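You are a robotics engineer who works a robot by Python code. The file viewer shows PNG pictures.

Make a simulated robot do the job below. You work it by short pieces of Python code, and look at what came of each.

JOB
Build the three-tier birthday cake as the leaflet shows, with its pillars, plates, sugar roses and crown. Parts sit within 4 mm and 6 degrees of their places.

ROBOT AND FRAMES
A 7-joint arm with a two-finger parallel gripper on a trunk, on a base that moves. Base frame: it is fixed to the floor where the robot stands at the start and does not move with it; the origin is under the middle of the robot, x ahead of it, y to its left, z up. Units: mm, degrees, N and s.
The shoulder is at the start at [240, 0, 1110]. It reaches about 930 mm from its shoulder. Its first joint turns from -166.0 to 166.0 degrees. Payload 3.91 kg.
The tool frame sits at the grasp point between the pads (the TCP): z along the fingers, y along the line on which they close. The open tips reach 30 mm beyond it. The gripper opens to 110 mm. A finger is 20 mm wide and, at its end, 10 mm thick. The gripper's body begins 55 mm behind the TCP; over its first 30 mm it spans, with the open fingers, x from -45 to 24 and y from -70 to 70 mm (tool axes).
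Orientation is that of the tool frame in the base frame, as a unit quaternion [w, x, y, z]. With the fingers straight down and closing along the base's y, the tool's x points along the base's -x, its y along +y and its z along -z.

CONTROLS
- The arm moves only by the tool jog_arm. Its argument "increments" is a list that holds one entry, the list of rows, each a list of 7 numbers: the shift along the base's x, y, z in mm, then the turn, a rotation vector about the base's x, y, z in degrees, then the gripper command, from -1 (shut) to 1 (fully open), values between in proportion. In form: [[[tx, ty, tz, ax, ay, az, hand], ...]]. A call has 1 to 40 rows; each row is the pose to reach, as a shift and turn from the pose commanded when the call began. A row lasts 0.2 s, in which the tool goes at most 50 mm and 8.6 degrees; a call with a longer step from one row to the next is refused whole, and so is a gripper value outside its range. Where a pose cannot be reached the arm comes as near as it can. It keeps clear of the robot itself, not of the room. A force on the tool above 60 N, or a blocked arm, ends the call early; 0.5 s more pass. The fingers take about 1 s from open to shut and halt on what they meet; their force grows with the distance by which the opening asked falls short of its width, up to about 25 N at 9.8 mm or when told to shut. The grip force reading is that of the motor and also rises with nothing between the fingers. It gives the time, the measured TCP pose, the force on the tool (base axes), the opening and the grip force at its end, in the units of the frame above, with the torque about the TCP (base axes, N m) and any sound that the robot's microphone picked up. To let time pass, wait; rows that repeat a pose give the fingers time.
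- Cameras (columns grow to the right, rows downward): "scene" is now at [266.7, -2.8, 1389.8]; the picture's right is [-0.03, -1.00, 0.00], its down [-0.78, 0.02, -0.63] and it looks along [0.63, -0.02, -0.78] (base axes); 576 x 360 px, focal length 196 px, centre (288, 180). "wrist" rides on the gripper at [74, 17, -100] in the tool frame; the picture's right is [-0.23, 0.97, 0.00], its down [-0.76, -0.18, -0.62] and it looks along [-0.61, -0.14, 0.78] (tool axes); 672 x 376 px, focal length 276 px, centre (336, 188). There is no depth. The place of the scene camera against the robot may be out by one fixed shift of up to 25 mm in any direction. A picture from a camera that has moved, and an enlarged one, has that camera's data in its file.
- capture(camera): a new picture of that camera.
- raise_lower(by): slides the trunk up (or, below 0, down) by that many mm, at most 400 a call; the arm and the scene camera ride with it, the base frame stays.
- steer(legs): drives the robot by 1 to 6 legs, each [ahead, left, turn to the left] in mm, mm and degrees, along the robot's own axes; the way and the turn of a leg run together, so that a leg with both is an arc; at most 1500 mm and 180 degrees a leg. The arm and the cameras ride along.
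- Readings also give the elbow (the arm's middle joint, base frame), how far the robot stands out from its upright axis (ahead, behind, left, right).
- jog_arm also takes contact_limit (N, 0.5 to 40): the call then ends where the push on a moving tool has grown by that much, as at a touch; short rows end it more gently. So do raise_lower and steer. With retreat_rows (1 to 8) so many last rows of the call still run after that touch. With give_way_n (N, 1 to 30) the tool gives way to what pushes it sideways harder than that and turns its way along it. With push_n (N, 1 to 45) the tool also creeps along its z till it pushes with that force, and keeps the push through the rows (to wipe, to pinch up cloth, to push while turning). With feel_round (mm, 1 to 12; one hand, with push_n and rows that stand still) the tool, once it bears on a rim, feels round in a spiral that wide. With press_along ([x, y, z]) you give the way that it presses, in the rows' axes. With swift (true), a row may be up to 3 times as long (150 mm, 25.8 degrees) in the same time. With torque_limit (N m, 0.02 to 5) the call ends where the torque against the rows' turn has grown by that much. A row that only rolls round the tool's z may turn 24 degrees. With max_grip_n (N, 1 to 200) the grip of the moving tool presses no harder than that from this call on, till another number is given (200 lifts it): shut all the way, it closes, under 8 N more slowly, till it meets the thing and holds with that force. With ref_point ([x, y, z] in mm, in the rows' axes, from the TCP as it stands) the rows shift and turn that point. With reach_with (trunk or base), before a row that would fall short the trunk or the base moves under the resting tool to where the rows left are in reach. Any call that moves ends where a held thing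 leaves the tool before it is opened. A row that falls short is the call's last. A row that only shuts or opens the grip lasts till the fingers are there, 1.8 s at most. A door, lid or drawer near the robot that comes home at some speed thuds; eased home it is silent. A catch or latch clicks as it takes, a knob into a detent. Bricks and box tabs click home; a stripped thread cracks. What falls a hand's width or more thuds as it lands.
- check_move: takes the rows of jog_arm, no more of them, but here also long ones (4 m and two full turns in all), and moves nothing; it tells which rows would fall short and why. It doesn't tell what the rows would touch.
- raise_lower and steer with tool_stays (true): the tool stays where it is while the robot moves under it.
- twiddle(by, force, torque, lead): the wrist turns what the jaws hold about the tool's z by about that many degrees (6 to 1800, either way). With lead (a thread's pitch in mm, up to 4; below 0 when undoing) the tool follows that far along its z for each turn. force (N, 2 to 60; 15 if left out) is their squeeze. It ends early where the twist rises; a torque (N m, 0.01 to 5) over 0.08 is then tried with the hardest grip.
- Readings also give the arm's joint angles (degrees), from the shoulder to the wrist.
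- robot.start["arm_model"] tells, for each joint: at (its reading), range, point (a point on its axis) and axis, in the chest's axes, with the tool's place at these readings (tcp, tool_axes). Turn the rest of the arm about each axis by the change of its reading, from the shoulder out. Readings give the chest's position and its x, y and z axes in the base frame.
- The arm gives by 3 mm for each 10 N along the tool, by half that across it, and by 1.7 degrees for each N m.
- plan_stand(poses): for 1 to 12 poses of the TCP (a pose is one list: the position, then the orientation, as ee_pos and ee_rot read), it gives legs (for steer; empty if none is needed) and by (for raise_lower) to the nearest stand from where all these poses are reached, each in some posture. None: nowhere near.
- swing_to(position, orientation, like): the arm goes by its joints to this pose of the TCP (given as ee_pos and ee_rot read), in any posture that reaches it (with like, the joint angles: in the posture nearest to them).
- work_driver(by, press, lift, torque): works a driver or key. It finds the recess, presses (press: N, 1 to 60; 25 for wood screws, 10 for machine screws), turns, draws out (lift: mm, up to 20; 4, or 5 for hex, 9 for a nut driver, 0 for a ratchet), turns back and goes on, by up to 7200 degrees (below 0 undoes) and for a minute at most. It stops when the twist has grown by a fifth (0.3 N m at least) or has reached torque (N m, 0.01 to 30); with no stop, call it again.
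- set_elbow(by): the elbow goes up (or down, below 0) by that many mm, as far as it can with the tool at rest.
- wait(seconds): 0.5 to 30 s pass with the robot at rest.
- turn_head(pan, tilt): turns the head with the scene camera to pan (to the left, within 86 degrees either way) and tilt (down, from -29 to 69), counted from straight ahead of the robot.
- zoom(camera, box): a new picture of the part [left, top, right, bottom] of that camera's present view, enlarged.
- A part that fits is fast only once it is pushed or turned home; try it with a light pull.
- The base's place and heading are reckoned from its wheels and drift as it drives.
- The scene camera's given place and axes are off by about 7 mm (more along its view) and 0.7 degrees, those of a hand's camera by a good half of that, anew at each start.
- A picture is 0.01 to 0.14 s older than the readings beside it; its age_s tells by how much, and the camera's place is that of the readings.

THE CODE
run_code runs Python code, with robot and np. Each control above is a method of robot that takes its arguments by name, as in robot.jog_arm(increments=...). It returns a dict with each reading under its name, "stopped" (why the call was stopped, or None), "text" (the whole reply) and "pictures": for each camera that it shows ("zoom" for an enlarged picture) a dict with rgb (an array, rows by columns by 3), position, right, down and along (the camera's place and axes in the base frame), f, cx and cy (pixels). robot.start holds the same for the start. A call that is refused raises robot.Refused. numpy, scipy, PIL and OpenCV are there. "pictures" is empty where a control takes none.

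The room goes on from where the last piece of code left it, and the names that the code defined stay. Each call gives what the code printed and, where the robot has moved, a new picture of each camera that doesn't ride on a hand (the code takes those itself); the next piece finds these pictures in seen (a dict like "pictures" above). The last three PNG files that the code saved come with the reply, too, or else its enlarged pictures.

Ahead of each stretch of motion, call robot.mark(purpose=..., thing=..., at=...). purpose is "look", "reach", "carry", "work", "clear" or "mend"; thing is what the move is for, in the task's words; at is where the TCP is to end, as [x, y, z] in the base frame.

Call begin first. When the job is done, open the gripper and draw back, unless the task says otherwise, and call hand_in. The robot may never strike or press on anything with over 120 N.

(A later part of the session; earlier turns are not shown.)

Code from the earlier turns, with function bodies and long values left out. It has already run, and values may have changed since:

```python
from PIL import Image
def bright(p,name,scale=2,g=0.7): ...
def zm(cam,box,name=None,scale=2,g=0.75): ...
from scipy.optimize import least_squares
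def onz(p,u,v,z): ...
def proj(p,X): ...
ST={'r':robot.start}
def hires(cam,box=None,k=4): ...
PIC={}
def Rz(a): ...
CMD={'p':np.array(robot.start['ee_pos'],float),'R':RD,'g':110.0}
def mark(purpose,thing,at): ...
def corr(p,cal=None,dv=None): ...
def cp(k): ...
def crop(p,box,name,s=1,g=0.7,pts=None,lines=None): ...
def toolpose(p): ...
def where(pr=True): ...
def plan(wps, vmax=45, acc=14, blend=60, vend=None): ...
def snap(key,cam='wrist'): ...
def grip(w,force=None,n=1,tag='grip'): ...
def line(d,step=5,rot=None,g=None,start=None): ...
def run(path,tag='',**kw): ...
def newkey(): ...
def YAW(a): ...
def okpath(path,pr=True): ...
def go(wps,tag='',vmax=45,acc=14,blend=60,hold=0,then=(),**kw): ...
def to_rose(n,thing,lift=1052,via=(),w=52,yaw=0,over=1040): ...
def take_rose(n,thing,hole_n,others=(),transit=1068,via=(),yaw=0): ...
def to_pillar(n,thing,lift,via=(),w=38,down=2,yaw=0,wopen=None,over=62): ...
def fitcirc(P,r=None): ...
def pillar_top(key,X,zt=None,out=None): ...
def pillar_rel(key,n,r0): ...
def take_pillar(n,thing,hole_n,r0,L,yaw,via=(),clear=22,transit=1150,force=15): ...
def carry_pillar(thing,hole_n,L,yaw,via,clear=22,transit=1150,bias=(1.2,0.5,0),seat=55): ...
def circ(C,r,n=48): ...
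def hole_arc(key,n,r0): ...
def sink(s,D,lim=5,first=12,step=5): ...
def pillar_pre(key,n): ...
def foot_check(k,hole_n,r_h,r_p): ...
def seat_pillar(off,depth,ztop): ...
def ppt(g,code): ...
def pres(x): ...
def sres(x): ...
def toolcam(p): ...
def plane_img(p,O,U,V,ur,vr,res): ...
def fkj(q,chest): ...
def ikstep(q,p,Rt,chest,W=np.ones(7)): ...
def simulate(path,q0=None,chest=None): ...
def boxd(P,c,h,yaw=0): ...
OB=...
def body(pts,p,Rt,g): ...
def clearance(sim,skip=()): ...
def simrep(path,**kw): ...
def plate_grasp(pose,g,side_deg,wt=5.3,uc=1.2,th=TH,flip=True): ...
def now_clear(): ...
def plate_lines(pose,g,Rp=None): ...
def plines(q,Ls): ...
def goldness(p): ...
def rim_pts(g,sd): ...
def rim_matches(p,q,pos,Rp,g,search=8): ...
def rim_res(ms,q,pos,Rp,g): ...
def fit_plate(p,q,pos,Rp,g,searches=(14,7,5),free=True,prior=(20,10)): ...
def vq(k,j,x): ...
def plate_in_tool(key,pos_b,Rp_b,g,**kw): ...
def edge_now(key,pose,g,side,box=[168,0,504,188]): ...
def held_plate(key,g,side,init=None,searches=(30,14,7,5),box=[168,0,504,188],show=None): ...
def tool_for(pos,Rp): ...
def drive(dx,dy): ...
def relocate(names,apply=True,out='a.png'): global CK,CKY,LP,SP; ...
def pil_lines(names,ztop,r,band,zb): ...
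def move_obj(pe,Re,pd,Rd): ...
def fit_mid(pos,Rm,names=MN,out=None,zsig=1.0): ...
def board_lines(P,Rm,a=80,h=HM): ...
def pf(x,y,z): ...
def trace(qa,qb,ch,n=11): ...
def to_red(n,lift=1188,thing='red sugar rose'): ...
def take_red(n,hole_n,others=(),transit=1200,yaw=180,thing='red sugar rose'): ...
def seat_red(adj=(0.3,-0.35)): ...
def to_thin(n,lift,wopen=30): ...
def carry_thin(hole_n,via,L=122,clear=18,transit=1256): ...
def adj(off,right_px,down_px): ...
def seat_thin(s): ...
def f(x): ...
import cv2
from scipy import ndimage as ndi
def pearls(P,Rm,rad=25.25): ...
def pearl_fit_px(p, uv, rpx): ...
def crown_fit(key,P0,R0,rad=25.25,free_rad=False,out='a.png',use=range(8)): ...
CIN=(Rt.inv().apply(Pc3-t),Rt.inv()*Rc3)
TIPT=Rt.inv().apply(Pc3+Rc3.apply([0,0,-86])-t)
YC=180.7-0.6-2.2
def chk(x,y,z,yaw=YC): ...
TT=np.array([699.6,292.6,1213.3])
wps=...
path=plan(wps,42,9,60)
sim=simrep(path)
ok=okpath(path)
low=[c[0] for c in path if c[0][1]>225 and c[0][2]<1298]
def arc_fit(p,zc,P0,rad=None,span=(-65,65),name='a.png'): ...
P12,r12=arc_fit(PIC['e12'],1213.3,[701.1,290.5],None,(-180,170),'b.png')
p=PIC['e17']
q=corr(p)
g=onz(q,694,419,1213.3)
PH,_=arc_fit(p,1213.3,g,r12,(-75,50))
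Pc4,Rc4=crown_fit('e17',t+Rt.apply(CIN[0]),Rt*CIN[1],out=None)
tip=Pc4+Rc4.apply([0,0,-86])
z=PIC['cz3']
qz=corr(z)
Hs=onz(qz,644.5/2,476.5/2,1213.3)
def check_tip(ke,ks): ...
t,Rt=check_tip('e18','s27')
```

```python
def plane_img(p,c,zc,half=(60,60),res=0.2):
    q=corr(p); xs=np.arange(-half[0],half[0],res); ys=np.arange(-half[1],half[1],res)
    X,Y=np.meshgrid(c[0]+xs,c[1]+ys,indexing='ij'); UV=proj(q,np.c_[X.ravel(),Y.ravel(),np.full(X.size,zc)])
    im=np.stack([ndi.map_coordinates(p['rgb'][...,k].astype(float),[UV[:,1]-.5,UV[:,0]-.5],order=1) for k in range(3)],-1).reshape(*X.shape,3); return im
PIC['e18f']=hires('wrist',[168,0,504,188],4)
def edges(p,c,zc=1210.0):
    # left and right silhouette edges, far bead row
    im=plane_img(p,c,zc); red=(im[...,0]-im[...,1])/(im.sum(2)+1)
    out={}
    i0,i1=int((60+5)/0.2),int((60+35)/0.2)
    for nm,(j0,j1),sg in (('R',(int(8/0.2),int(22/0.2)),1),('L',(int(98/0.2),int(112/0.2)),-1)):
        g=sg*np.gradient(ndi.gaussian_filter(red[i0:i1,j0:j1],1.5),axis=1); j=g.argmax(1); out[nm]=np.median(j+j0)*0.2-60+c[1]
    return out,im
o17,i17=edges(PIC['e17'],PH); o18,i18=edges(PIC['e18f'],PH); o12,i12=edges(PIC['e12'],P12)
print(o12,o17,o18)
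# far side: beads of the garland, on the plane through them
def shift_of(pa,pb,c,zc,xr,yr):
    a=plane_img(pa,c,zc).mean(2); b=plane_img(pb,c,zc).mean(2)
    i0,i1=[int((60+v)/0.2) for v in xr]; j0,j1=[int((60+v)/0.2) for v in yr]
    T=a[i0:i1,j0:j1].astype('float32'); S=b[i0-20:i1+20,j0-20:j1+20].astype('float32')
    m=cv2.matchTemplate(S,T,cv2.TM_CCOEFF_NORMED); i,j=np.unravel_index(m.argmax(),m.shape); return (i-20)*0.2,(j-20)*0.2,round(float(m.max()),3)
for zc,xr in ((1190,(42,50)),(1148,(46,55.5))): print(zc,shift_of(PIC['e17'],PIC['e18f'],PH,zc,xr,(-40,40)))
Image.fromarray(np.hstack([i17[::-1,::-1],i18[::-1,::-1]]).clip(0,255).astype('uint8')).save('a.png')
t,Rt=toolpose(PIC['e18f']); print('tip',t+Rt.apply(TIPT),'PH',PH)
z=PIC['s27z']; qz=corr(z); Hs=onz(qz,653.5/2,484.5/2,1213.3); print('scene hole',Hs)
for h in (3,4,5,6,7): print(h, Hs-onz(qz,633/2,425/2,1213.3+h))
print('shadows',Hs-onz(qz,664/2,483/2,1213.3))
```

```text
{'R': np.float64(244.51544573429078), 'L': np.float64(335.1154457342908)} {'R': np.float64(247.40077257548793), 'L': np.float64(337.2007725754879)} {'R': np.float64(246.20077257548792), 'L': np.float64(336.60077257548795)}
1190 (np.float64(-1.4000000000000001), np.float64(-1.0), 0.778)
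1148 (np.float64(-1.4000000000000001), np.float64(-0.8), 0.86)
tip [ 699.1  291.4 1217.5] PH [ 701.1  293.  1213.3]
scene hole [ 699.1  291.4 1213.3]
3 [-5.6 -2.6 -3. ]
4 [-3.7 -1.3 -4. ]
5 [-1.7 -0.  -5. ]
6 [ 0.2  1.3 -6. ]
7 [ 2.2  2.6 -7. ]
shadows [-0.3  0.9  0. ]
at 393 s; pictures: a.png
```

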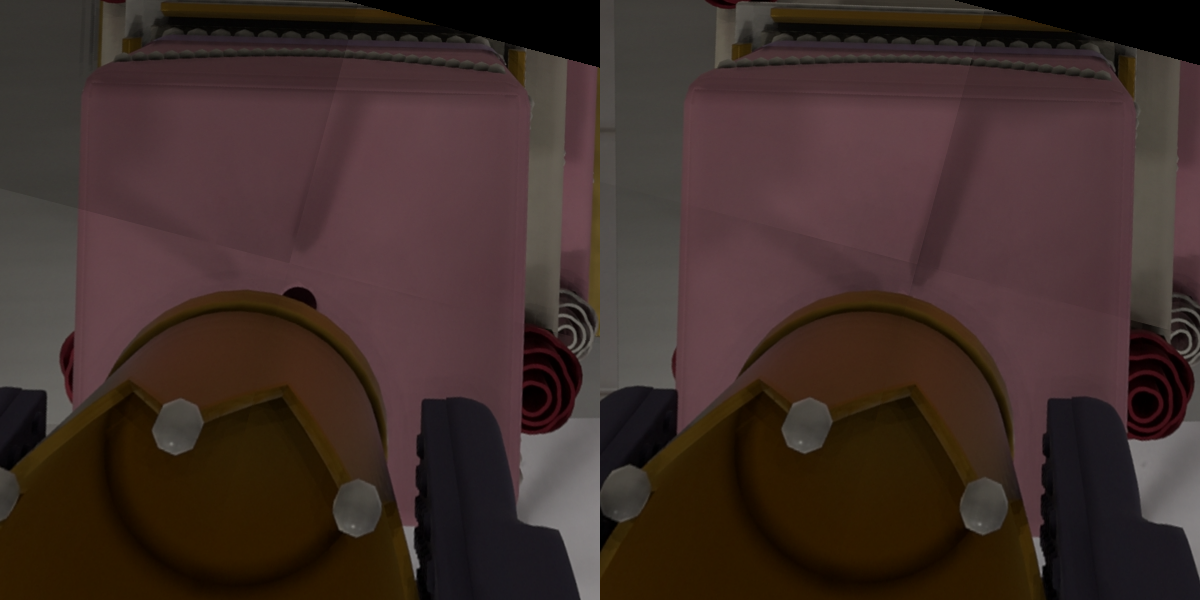

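```python
r=sink([-0.1,0.7],48,lim=3.5,first=3,step=4)
t,Rt=check_tip('e19','s28')
```

```text
insert t=396.7 pos=[699.2, 291.7, 1249.4] err=[-0.4  1.1  0. ] rerr=[0.57, 0.1, 0.5] F=[-0.2, 0.4, 0.2] T=[0.0, -0.02, -0.02] op=51.0 ff=11.4 stop=stopped in row 13: the force on the tool changed by as much as was asked; t
    stops so far: 1
went down 44.3
   tcp [698.48, 290.73, 1250.32] off [-1.12, 0.13, 0.92] rot [0.4, 0.04, 0.63] cam-ee [  73.    18.3 -101. ]
crown [ 698.8  290.6 1259.1] rot [-0.2 -0.2 -1.9] res 0.4 n 5
in tool [ 0.3  0.  -8.8] tip [ 699.2  290.3 1173.1] tip (old) [ 698.7  290.7 1172.9]
at 397 s; pictures: scene, b.png
```

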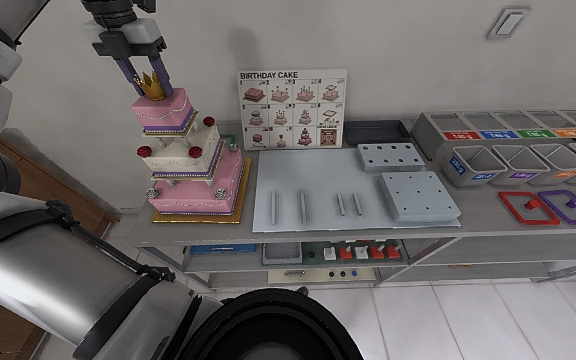

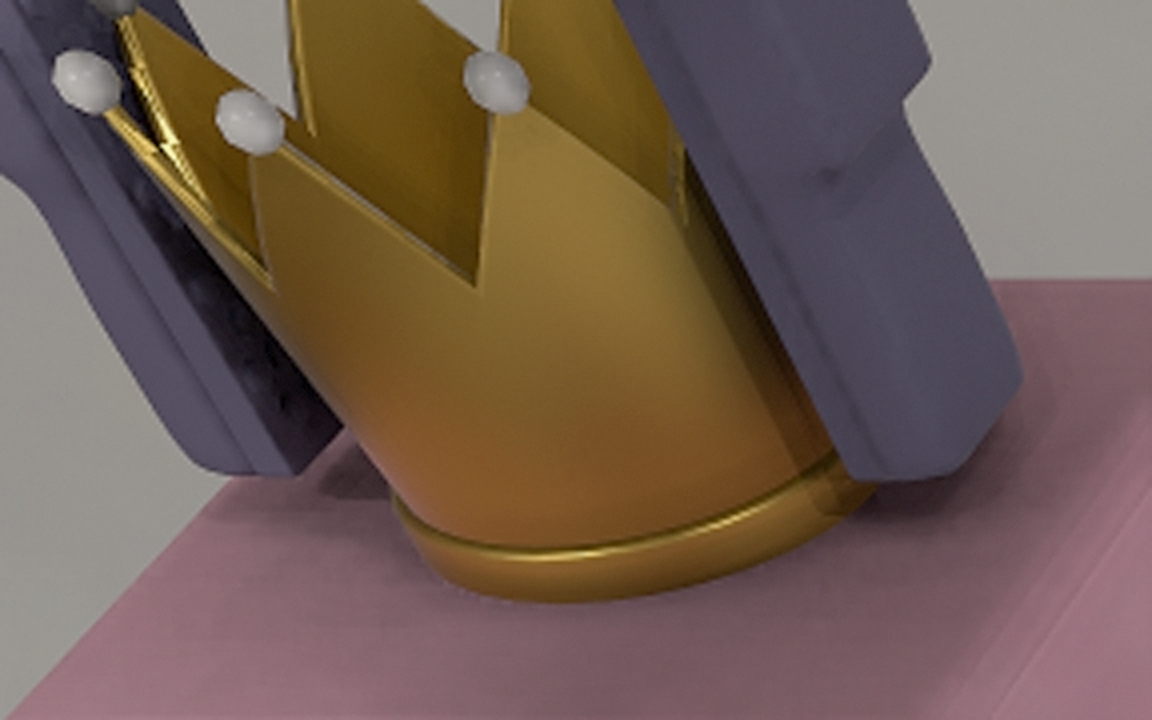

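```python
p0=CMD['p'].copy()
mark('clear','crown',[660,-120,1230])
r=grip(84,n=1,tag='open')
if r['opening']>75:
    r=go([(np.r_[p0[:2],1316],CMD['R'],84)],'lift',vmax=28,acc=9)
    t=where()
    PIC['e20']=hires('wrist',[168,0,504,188],4); bright(PIC['e20'],'a.png',1)
    PIC['s29']=hires('scene',[96,50,288,230],6); bright(PIC['s29'],'b.png',1)
    Pc5,Rc5=crown_fit('e20',np.array([699.3,291.8,1259.3]),Rz(-2),out=None)
```

```text
open t=397.7 pos=[699.3, 291.7, 1249.4] err=[-0.3  1.1  0. ] rerr=[0.57, -0.01, 0.5] F=[-1.0, -0.4, 0.2] T=[-0.01, 0.01, 0.04] op=84.1 ff=0.0 stop=None
    mean force: [0.15, 0.2, -0.07] | stops so far: 1
lift t=399.2 pos=[700.0, 291.1, 1317.0] err=[0.4 0.5 1. ] rerr=[0.57, -0.01, 0.5] F=[-0.2, 0.4, -0.9] T=[-0.01, 0.0, 0.02] op=84.1 ff=0.0 stop=None
    stops so far: 1
    q [-65.8, 120.2, 75.5, 61.2, 68.6, 115.7, -2.2]
   tcp [698.89, 292.94, 1317.29] off [-0.71, 2.34, 1.29] rot [0.39, 0.1, 0.6] cam-ee [  72.6   15.5 -100.3]
crown [ 699.5  293.2 1259.6] rot [ 0.1 -0.5 -2. ] res 0.53 n 8
at 399 s; pictures: scene, a.png, b.png
```

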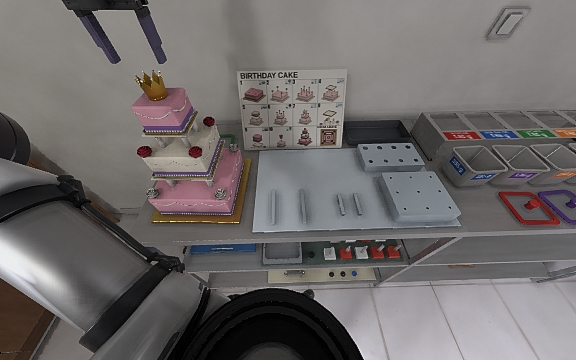

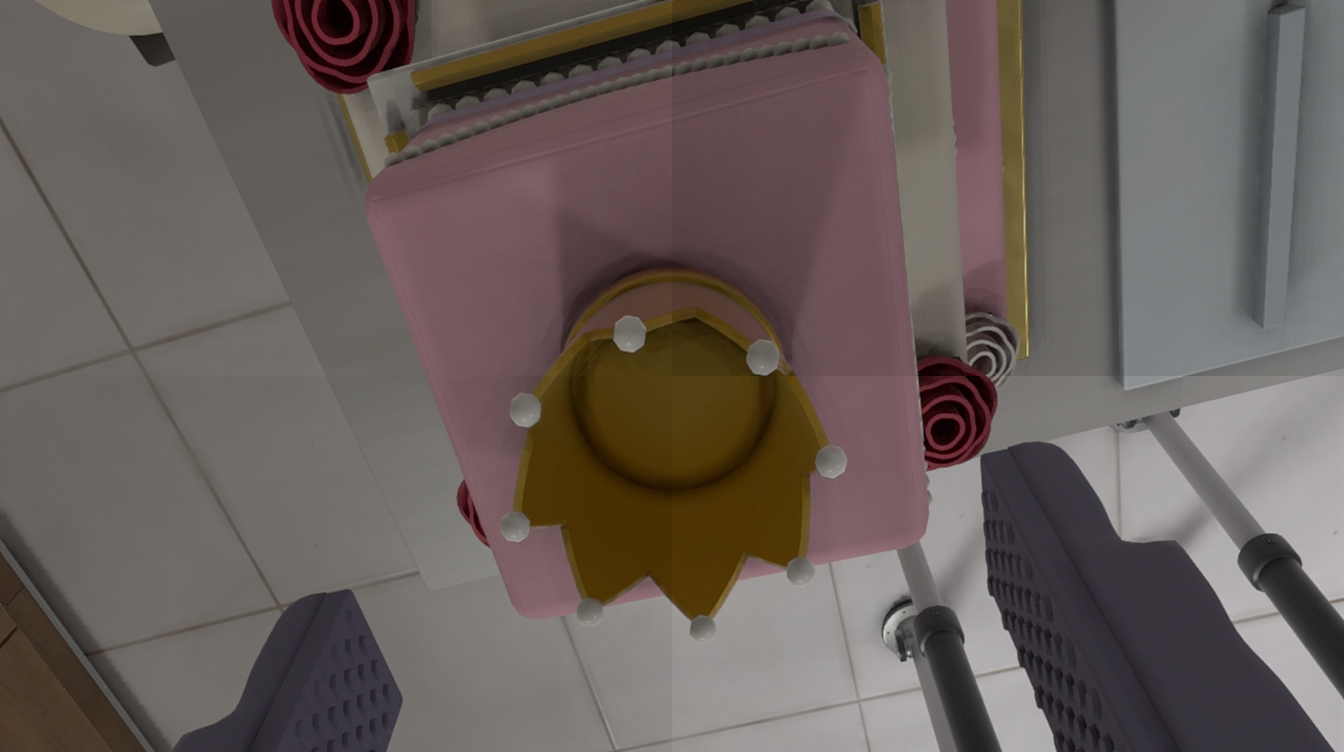

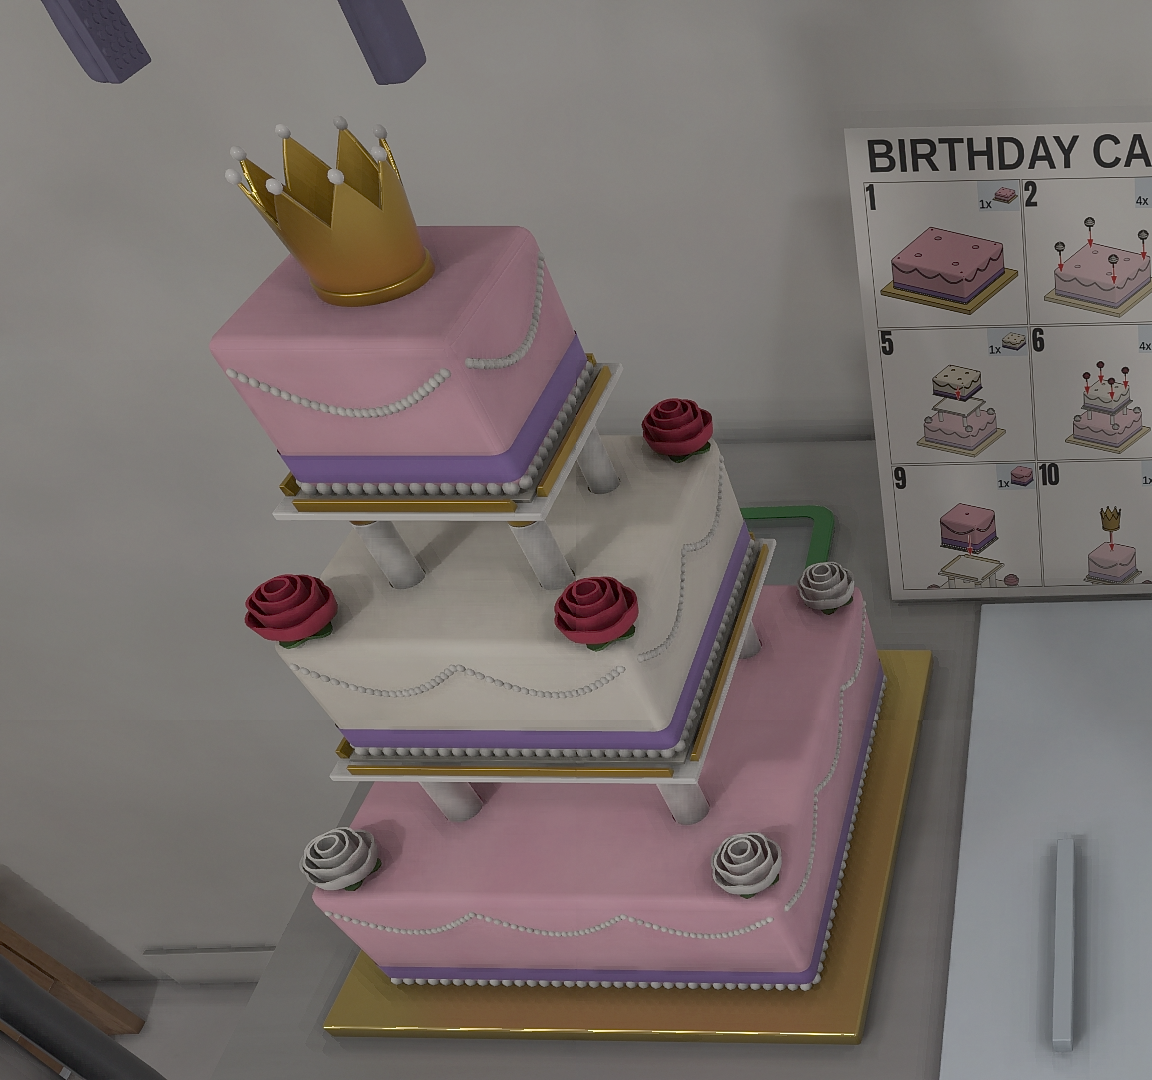

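```python
p=PIC['s29']; q=corr(p)
# rose hearts, plate corners and pearls in the scene picture
W={'NL':(339,846),'NR':(742,850),'FR':(826,569)}; Rr={'NL':(284,587),'NR':(593,588),'FR':(671,405)}
w={k:onz(q,*v,979.4) for k,v in W.items()}; rr={k:onz(q,*v,1113.7) for k,v in Rr.items()}
def sq(d): 
    c=(d['NL']+d['FR'])/2; e=d['NL']-d['NR']; return np.round(c[:2],1),round(np.degrees(np.arctan2(e[1],e[0]))-90,1),round(np.linalg.norm(e),1)
print('white roses',sq(w)); print('red roses',sq(rr))
lp={'NL':onz(q,331,775,1018.5),'NR':onz(q,699,778,1018.5),'FR':onz(q,777,538,1018.5)}; print('large plate',sq(lp))
sp={'NL':onz(q,273,513,1143.3),'NR':onz(q,535,515,1143.3),'FR':onz(q,624,363,1143.3)}; print('small plate',sq(sp))
pe=[(233,176),(237,153),(283,131),(340,123),(380,131),(379,152),(336,176),(275,186)]
X=np.array([onz(q,*u,1259.5) for u in pe]); print('crown',X.mean(0))
zm('scene',[312,122,344,152],'a.png',1.5)
wps=[(np.array([698,150,1316]),CMD['R'],110),(np.array([640,-130,1235]),CMD['R'],110)]
path=plan(wps,42,10,60); OB['crown']=((699.5,292.5,1238),(28,28,25),0)
sim=simrep(path); print(okpath(path))
```

```text
white roses (array([698.8, 288.6]), np.float64(-2.0), np.float64(197.1))
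red roses (array([699.7, 290.7]), np.float64(-1.7), np.float64(129.5))
large plate (array([695.8, 290.2]), np.float64(-1.9), np.float64(172.9))
small plate (array([699.5, 291.4]), np.float64(-2.2), np.float64(106.5))
crown [ 698.7  290.5 1259.5]
rows 15 max err 0.1 q end [-41.5 124.   74.1  99.5  53.5  97.5 -63.3] 
  min [-66.5 121.1  70.9  62.   53.2  97.5 -63.3] max [-41.5 124.   76.2  99.5  66.5 115.   -2.5] elbow [ 466.8  180.3 1372. ]
   [((107.9, 3), ('body', 'crown')), ((130.3, 1), ('wrist', 'crown')), ((147.6, 0), ('cam', 'crown')), ((154.6, 4), ('body', 'top')), ((159.1, 0), ('fore', 'crown')), ((171.8, 14), ('elbow', 'crown'))]
True
at 399 s; pictures: scene, a.png
```

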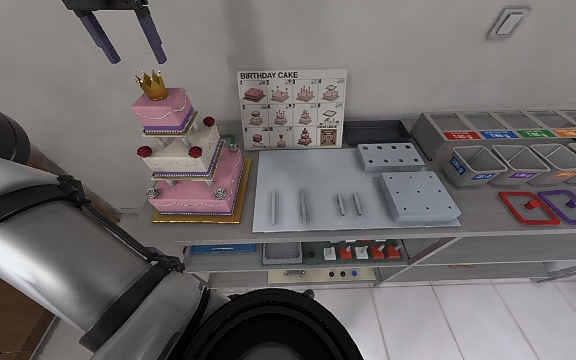

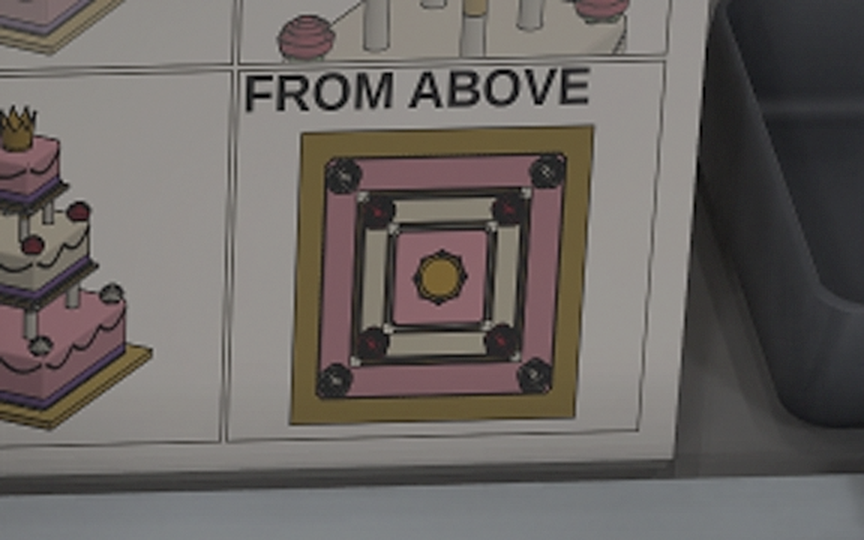

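```python
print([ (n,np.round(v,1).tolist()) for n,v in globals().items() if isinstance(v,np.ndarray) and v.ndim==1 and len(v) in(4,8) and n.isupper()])
def cz(u,v,w=16,s=9): return crop(p,(u-w,v-w,u+w,v+w),None,s,pts=[(u,v)])
p=PIC['s29']
pts=[(339,846),(742,850),(826,569),(331,775),(699,778),(777,538),(273,513),(535,515),(624,363),(325,1028),(860,1036),(934,651)]
im=Image.new('RGB',(288*4,288*3))
for i,(u,v) in enumerate(pts): im.paste(cz(u,v),((i%4)*288,(i//4)*288))
im.save('a.png')
```

```text
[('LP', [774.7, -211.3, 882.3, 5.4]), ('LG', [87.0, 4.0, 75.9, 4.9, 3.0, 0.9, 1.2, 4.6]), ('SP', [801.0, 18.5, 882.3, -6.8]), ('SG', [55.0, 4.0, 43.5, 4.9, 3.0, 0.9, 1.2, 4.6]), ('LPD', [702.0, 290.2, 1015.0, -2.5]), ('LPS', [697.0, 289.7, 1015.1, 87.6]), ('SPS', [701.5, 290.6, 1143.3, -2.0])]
at 399 s; pictures: a.png
```

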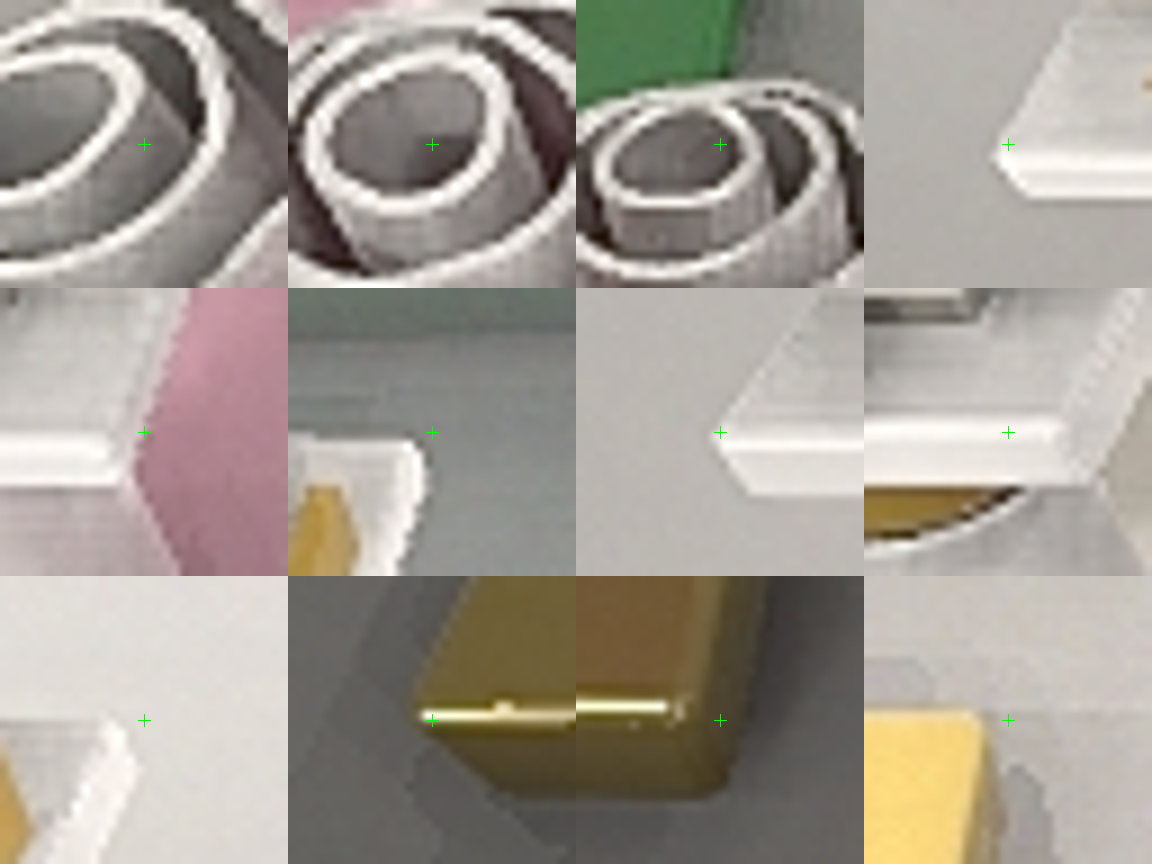

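```python
q=corr(PIC['s29'])
def sqf(uv,z):
    d={k:onz(q,*v,z) for k,v in zip(('NL','NR','FR'),uv)}
    c=(d['NL']+d['FR'])/2; e=d['NL']-d['NR']; f=d['FR']-d['NR']
    return np.round(c[:2],1).tolist(),'yaw',round(np.degrees(np.arctan2(e[1],e[0]))-90,1),'sides',round(np.linalg.norm(e),1),round(np.linalg.norm(f),1)
print('white',sqf([(328,843.9),(739,848.4),(821.3,570)],979.4))
print('large plate',sqf([(329.2,776.2),(695.8,778.9),(775.1,538.9)],1015.1))
print('small plate',sqf([(272.1,513.3),(540.8,514.2),(621.3,363)],1143.3))
for zb in (866,870,874): print('board',zb,sqf([(323.7,1027.5),(855.5,1034.5),(931,650)],zb))
```

```text
white ([699.1, 292.9], 'yaw', np.float64(-2.1), 'sides', np.float64(201.4), np.float64(201.6))
large plate ([698.5, 293.3], 'yaw', np.float64(-1.9), 'sides', np.float64(173.4), np.float64(172.3))
small plate ([699.4, 292.1], 'yaw', np.float64(-1.8), 'sides', np.float64(108.9), np.float64(108.6))
board 866 ([702.2, 295.6], 'yaw', np.float64(-2.0), 'sides', np.float64(288.9), np.float64(290.3))
board 870 ([699.2, 293.5], 'yaw', np.float64(-2.0), 'sides', np.float64(286.9), np.float64(288.2))
board 874 ([696.1, 291.5], 'yaw', np.float64(-2.0), 'sides', np.float64(284.9), np.float64(286.2))
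at 399 s; pictures: none, as the robot has not moved
```

```python
wps=[(np.array([698,150,1316]),CMD['R'],110),(np.array([660,-130,1200]),CMD['R'],110)]
path=plan(wps,42,10,60); sim=simrep(path)
if clearance(sim)[0][0][0]>80:
    mark('clear','cake',[660,-130,1200])
    r=go(wps,'draw back',vmax=42,acc=10,blend=60)
    PIC['s30']=hires('scene',[96,50,288,230],6); bright(PIC['s30'],'b.png',1)
    k=newkey(); snap(k); bright(PIC[k],'a.png',1.5)
```

```text
rows 16 max err 0.1 q end [-40.5 124.   80.2  99.8  54.9  92.5 -61. ] 
  min [-66.5 121.2  72.4  61.9  54.1  92.5 -61. ] max [-40.5 124.   80.2  99.8  66.6 115.   -2.4] elbow [ 471.7  176.8 1369. ]
   [((108.0, 3), ('body', 'crown')), ((130.3, 1), ('wrist', 'crown')), ((147.6, 0), ('cam', 'crown')), ((152.5, 5), ('body', 'top')), ((159.1, 0), ('fore', 'crown')), ((167.6, 15), ('elbow', 'crown'))]
draw back t=402.8 pos=[659.5, -129.7, 1200.4] err=[-0.5  0.3  0.4] rerr=[0.69, 0.1, 0.5] F=[0.0, -0.1, 0.9] T=[0.0, 0.01, -0.04] op=110.1 ff=0.0 stop=None
    stops so far: 1
    q [-37.6, 115.5, 74.5, 99.9, 62.0, 100.0, -66.2]
at 403 s; pictures: scene, b.png, a.png
```

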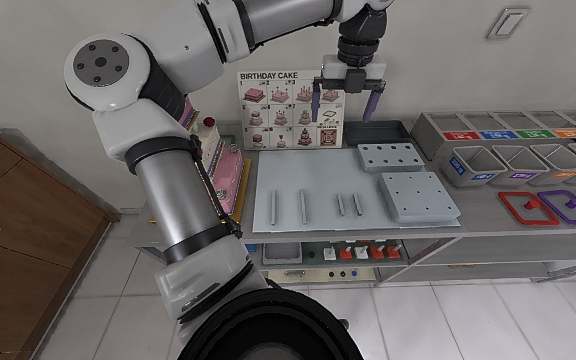

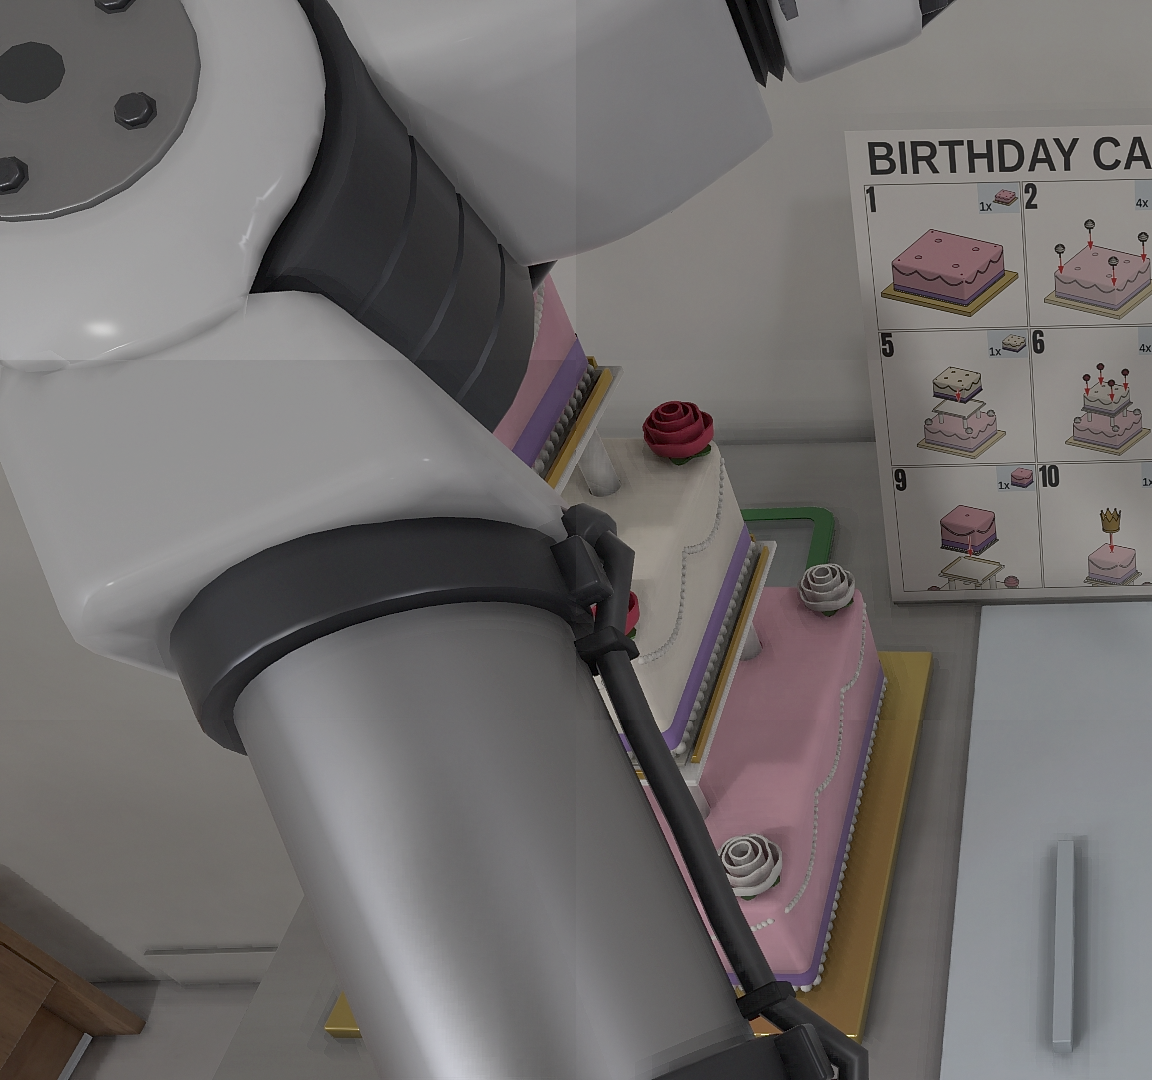

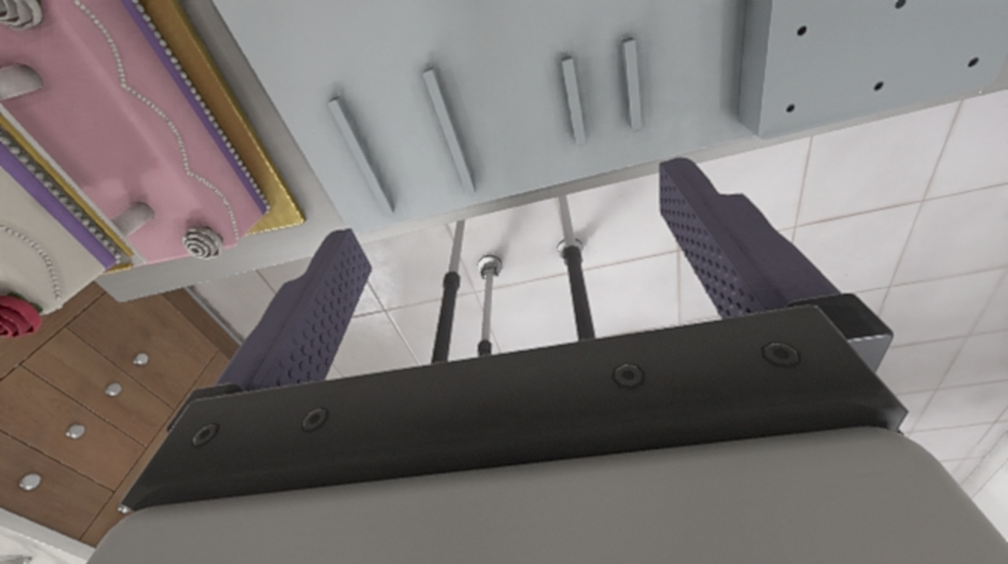

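```python
print(ST['r']['text']); print(now_clear() if callable(now_clear) else '')
```

```text
clock: 402.8
ee_pos: [659.5, -129.7, 1200.4]
ee_rot: [-0.006, 1.0, -0.014, -0.001]
wrist_force: [0.0, -0.1, 0.9]
wrist_torque: [0.0, 0.01, -0.04]
opening: 110.1
finger_force: 0.0
joint angles: [-37.6, 115.5, 74.5, 99.9, 62.0, 100.0, -66.2]
elbow: [496.4, 184.4, 1332.0]
trunk travel left (down, up): [-680.0, 3.0]
robot x, y, heading: [-18.0, 10.0, 0.2]
stands out: [775.0, 340.0, 340.0, 340.0]
chest position: [125.6, 11.8, 1166.2]
chest axes: [[1.0, 0.0082, 0.0], [-0.0082, 1.0, 0.0001], [0.0, -0.0001, 1.0]]
head pan, tilt: [-1.7, 51.1]
stops so far: 1
elbow [ 500.5  180.6 1327.2] [((124.9, 0), ('elbow', 'top')), ((126.0, 0), ('elbow', 'crown')), ((139.9, 0), ('upper', 'top')), ((141.0, 0), ('upper', 'crown')), ((141.9, 0), ('fore', 'top')), ((143.0, 0), ('fore', 'crown'))]
None
at 403 s; pictures: none, as the robot has not moved
```

Request:
hand_in()

```text
Handed in.
```

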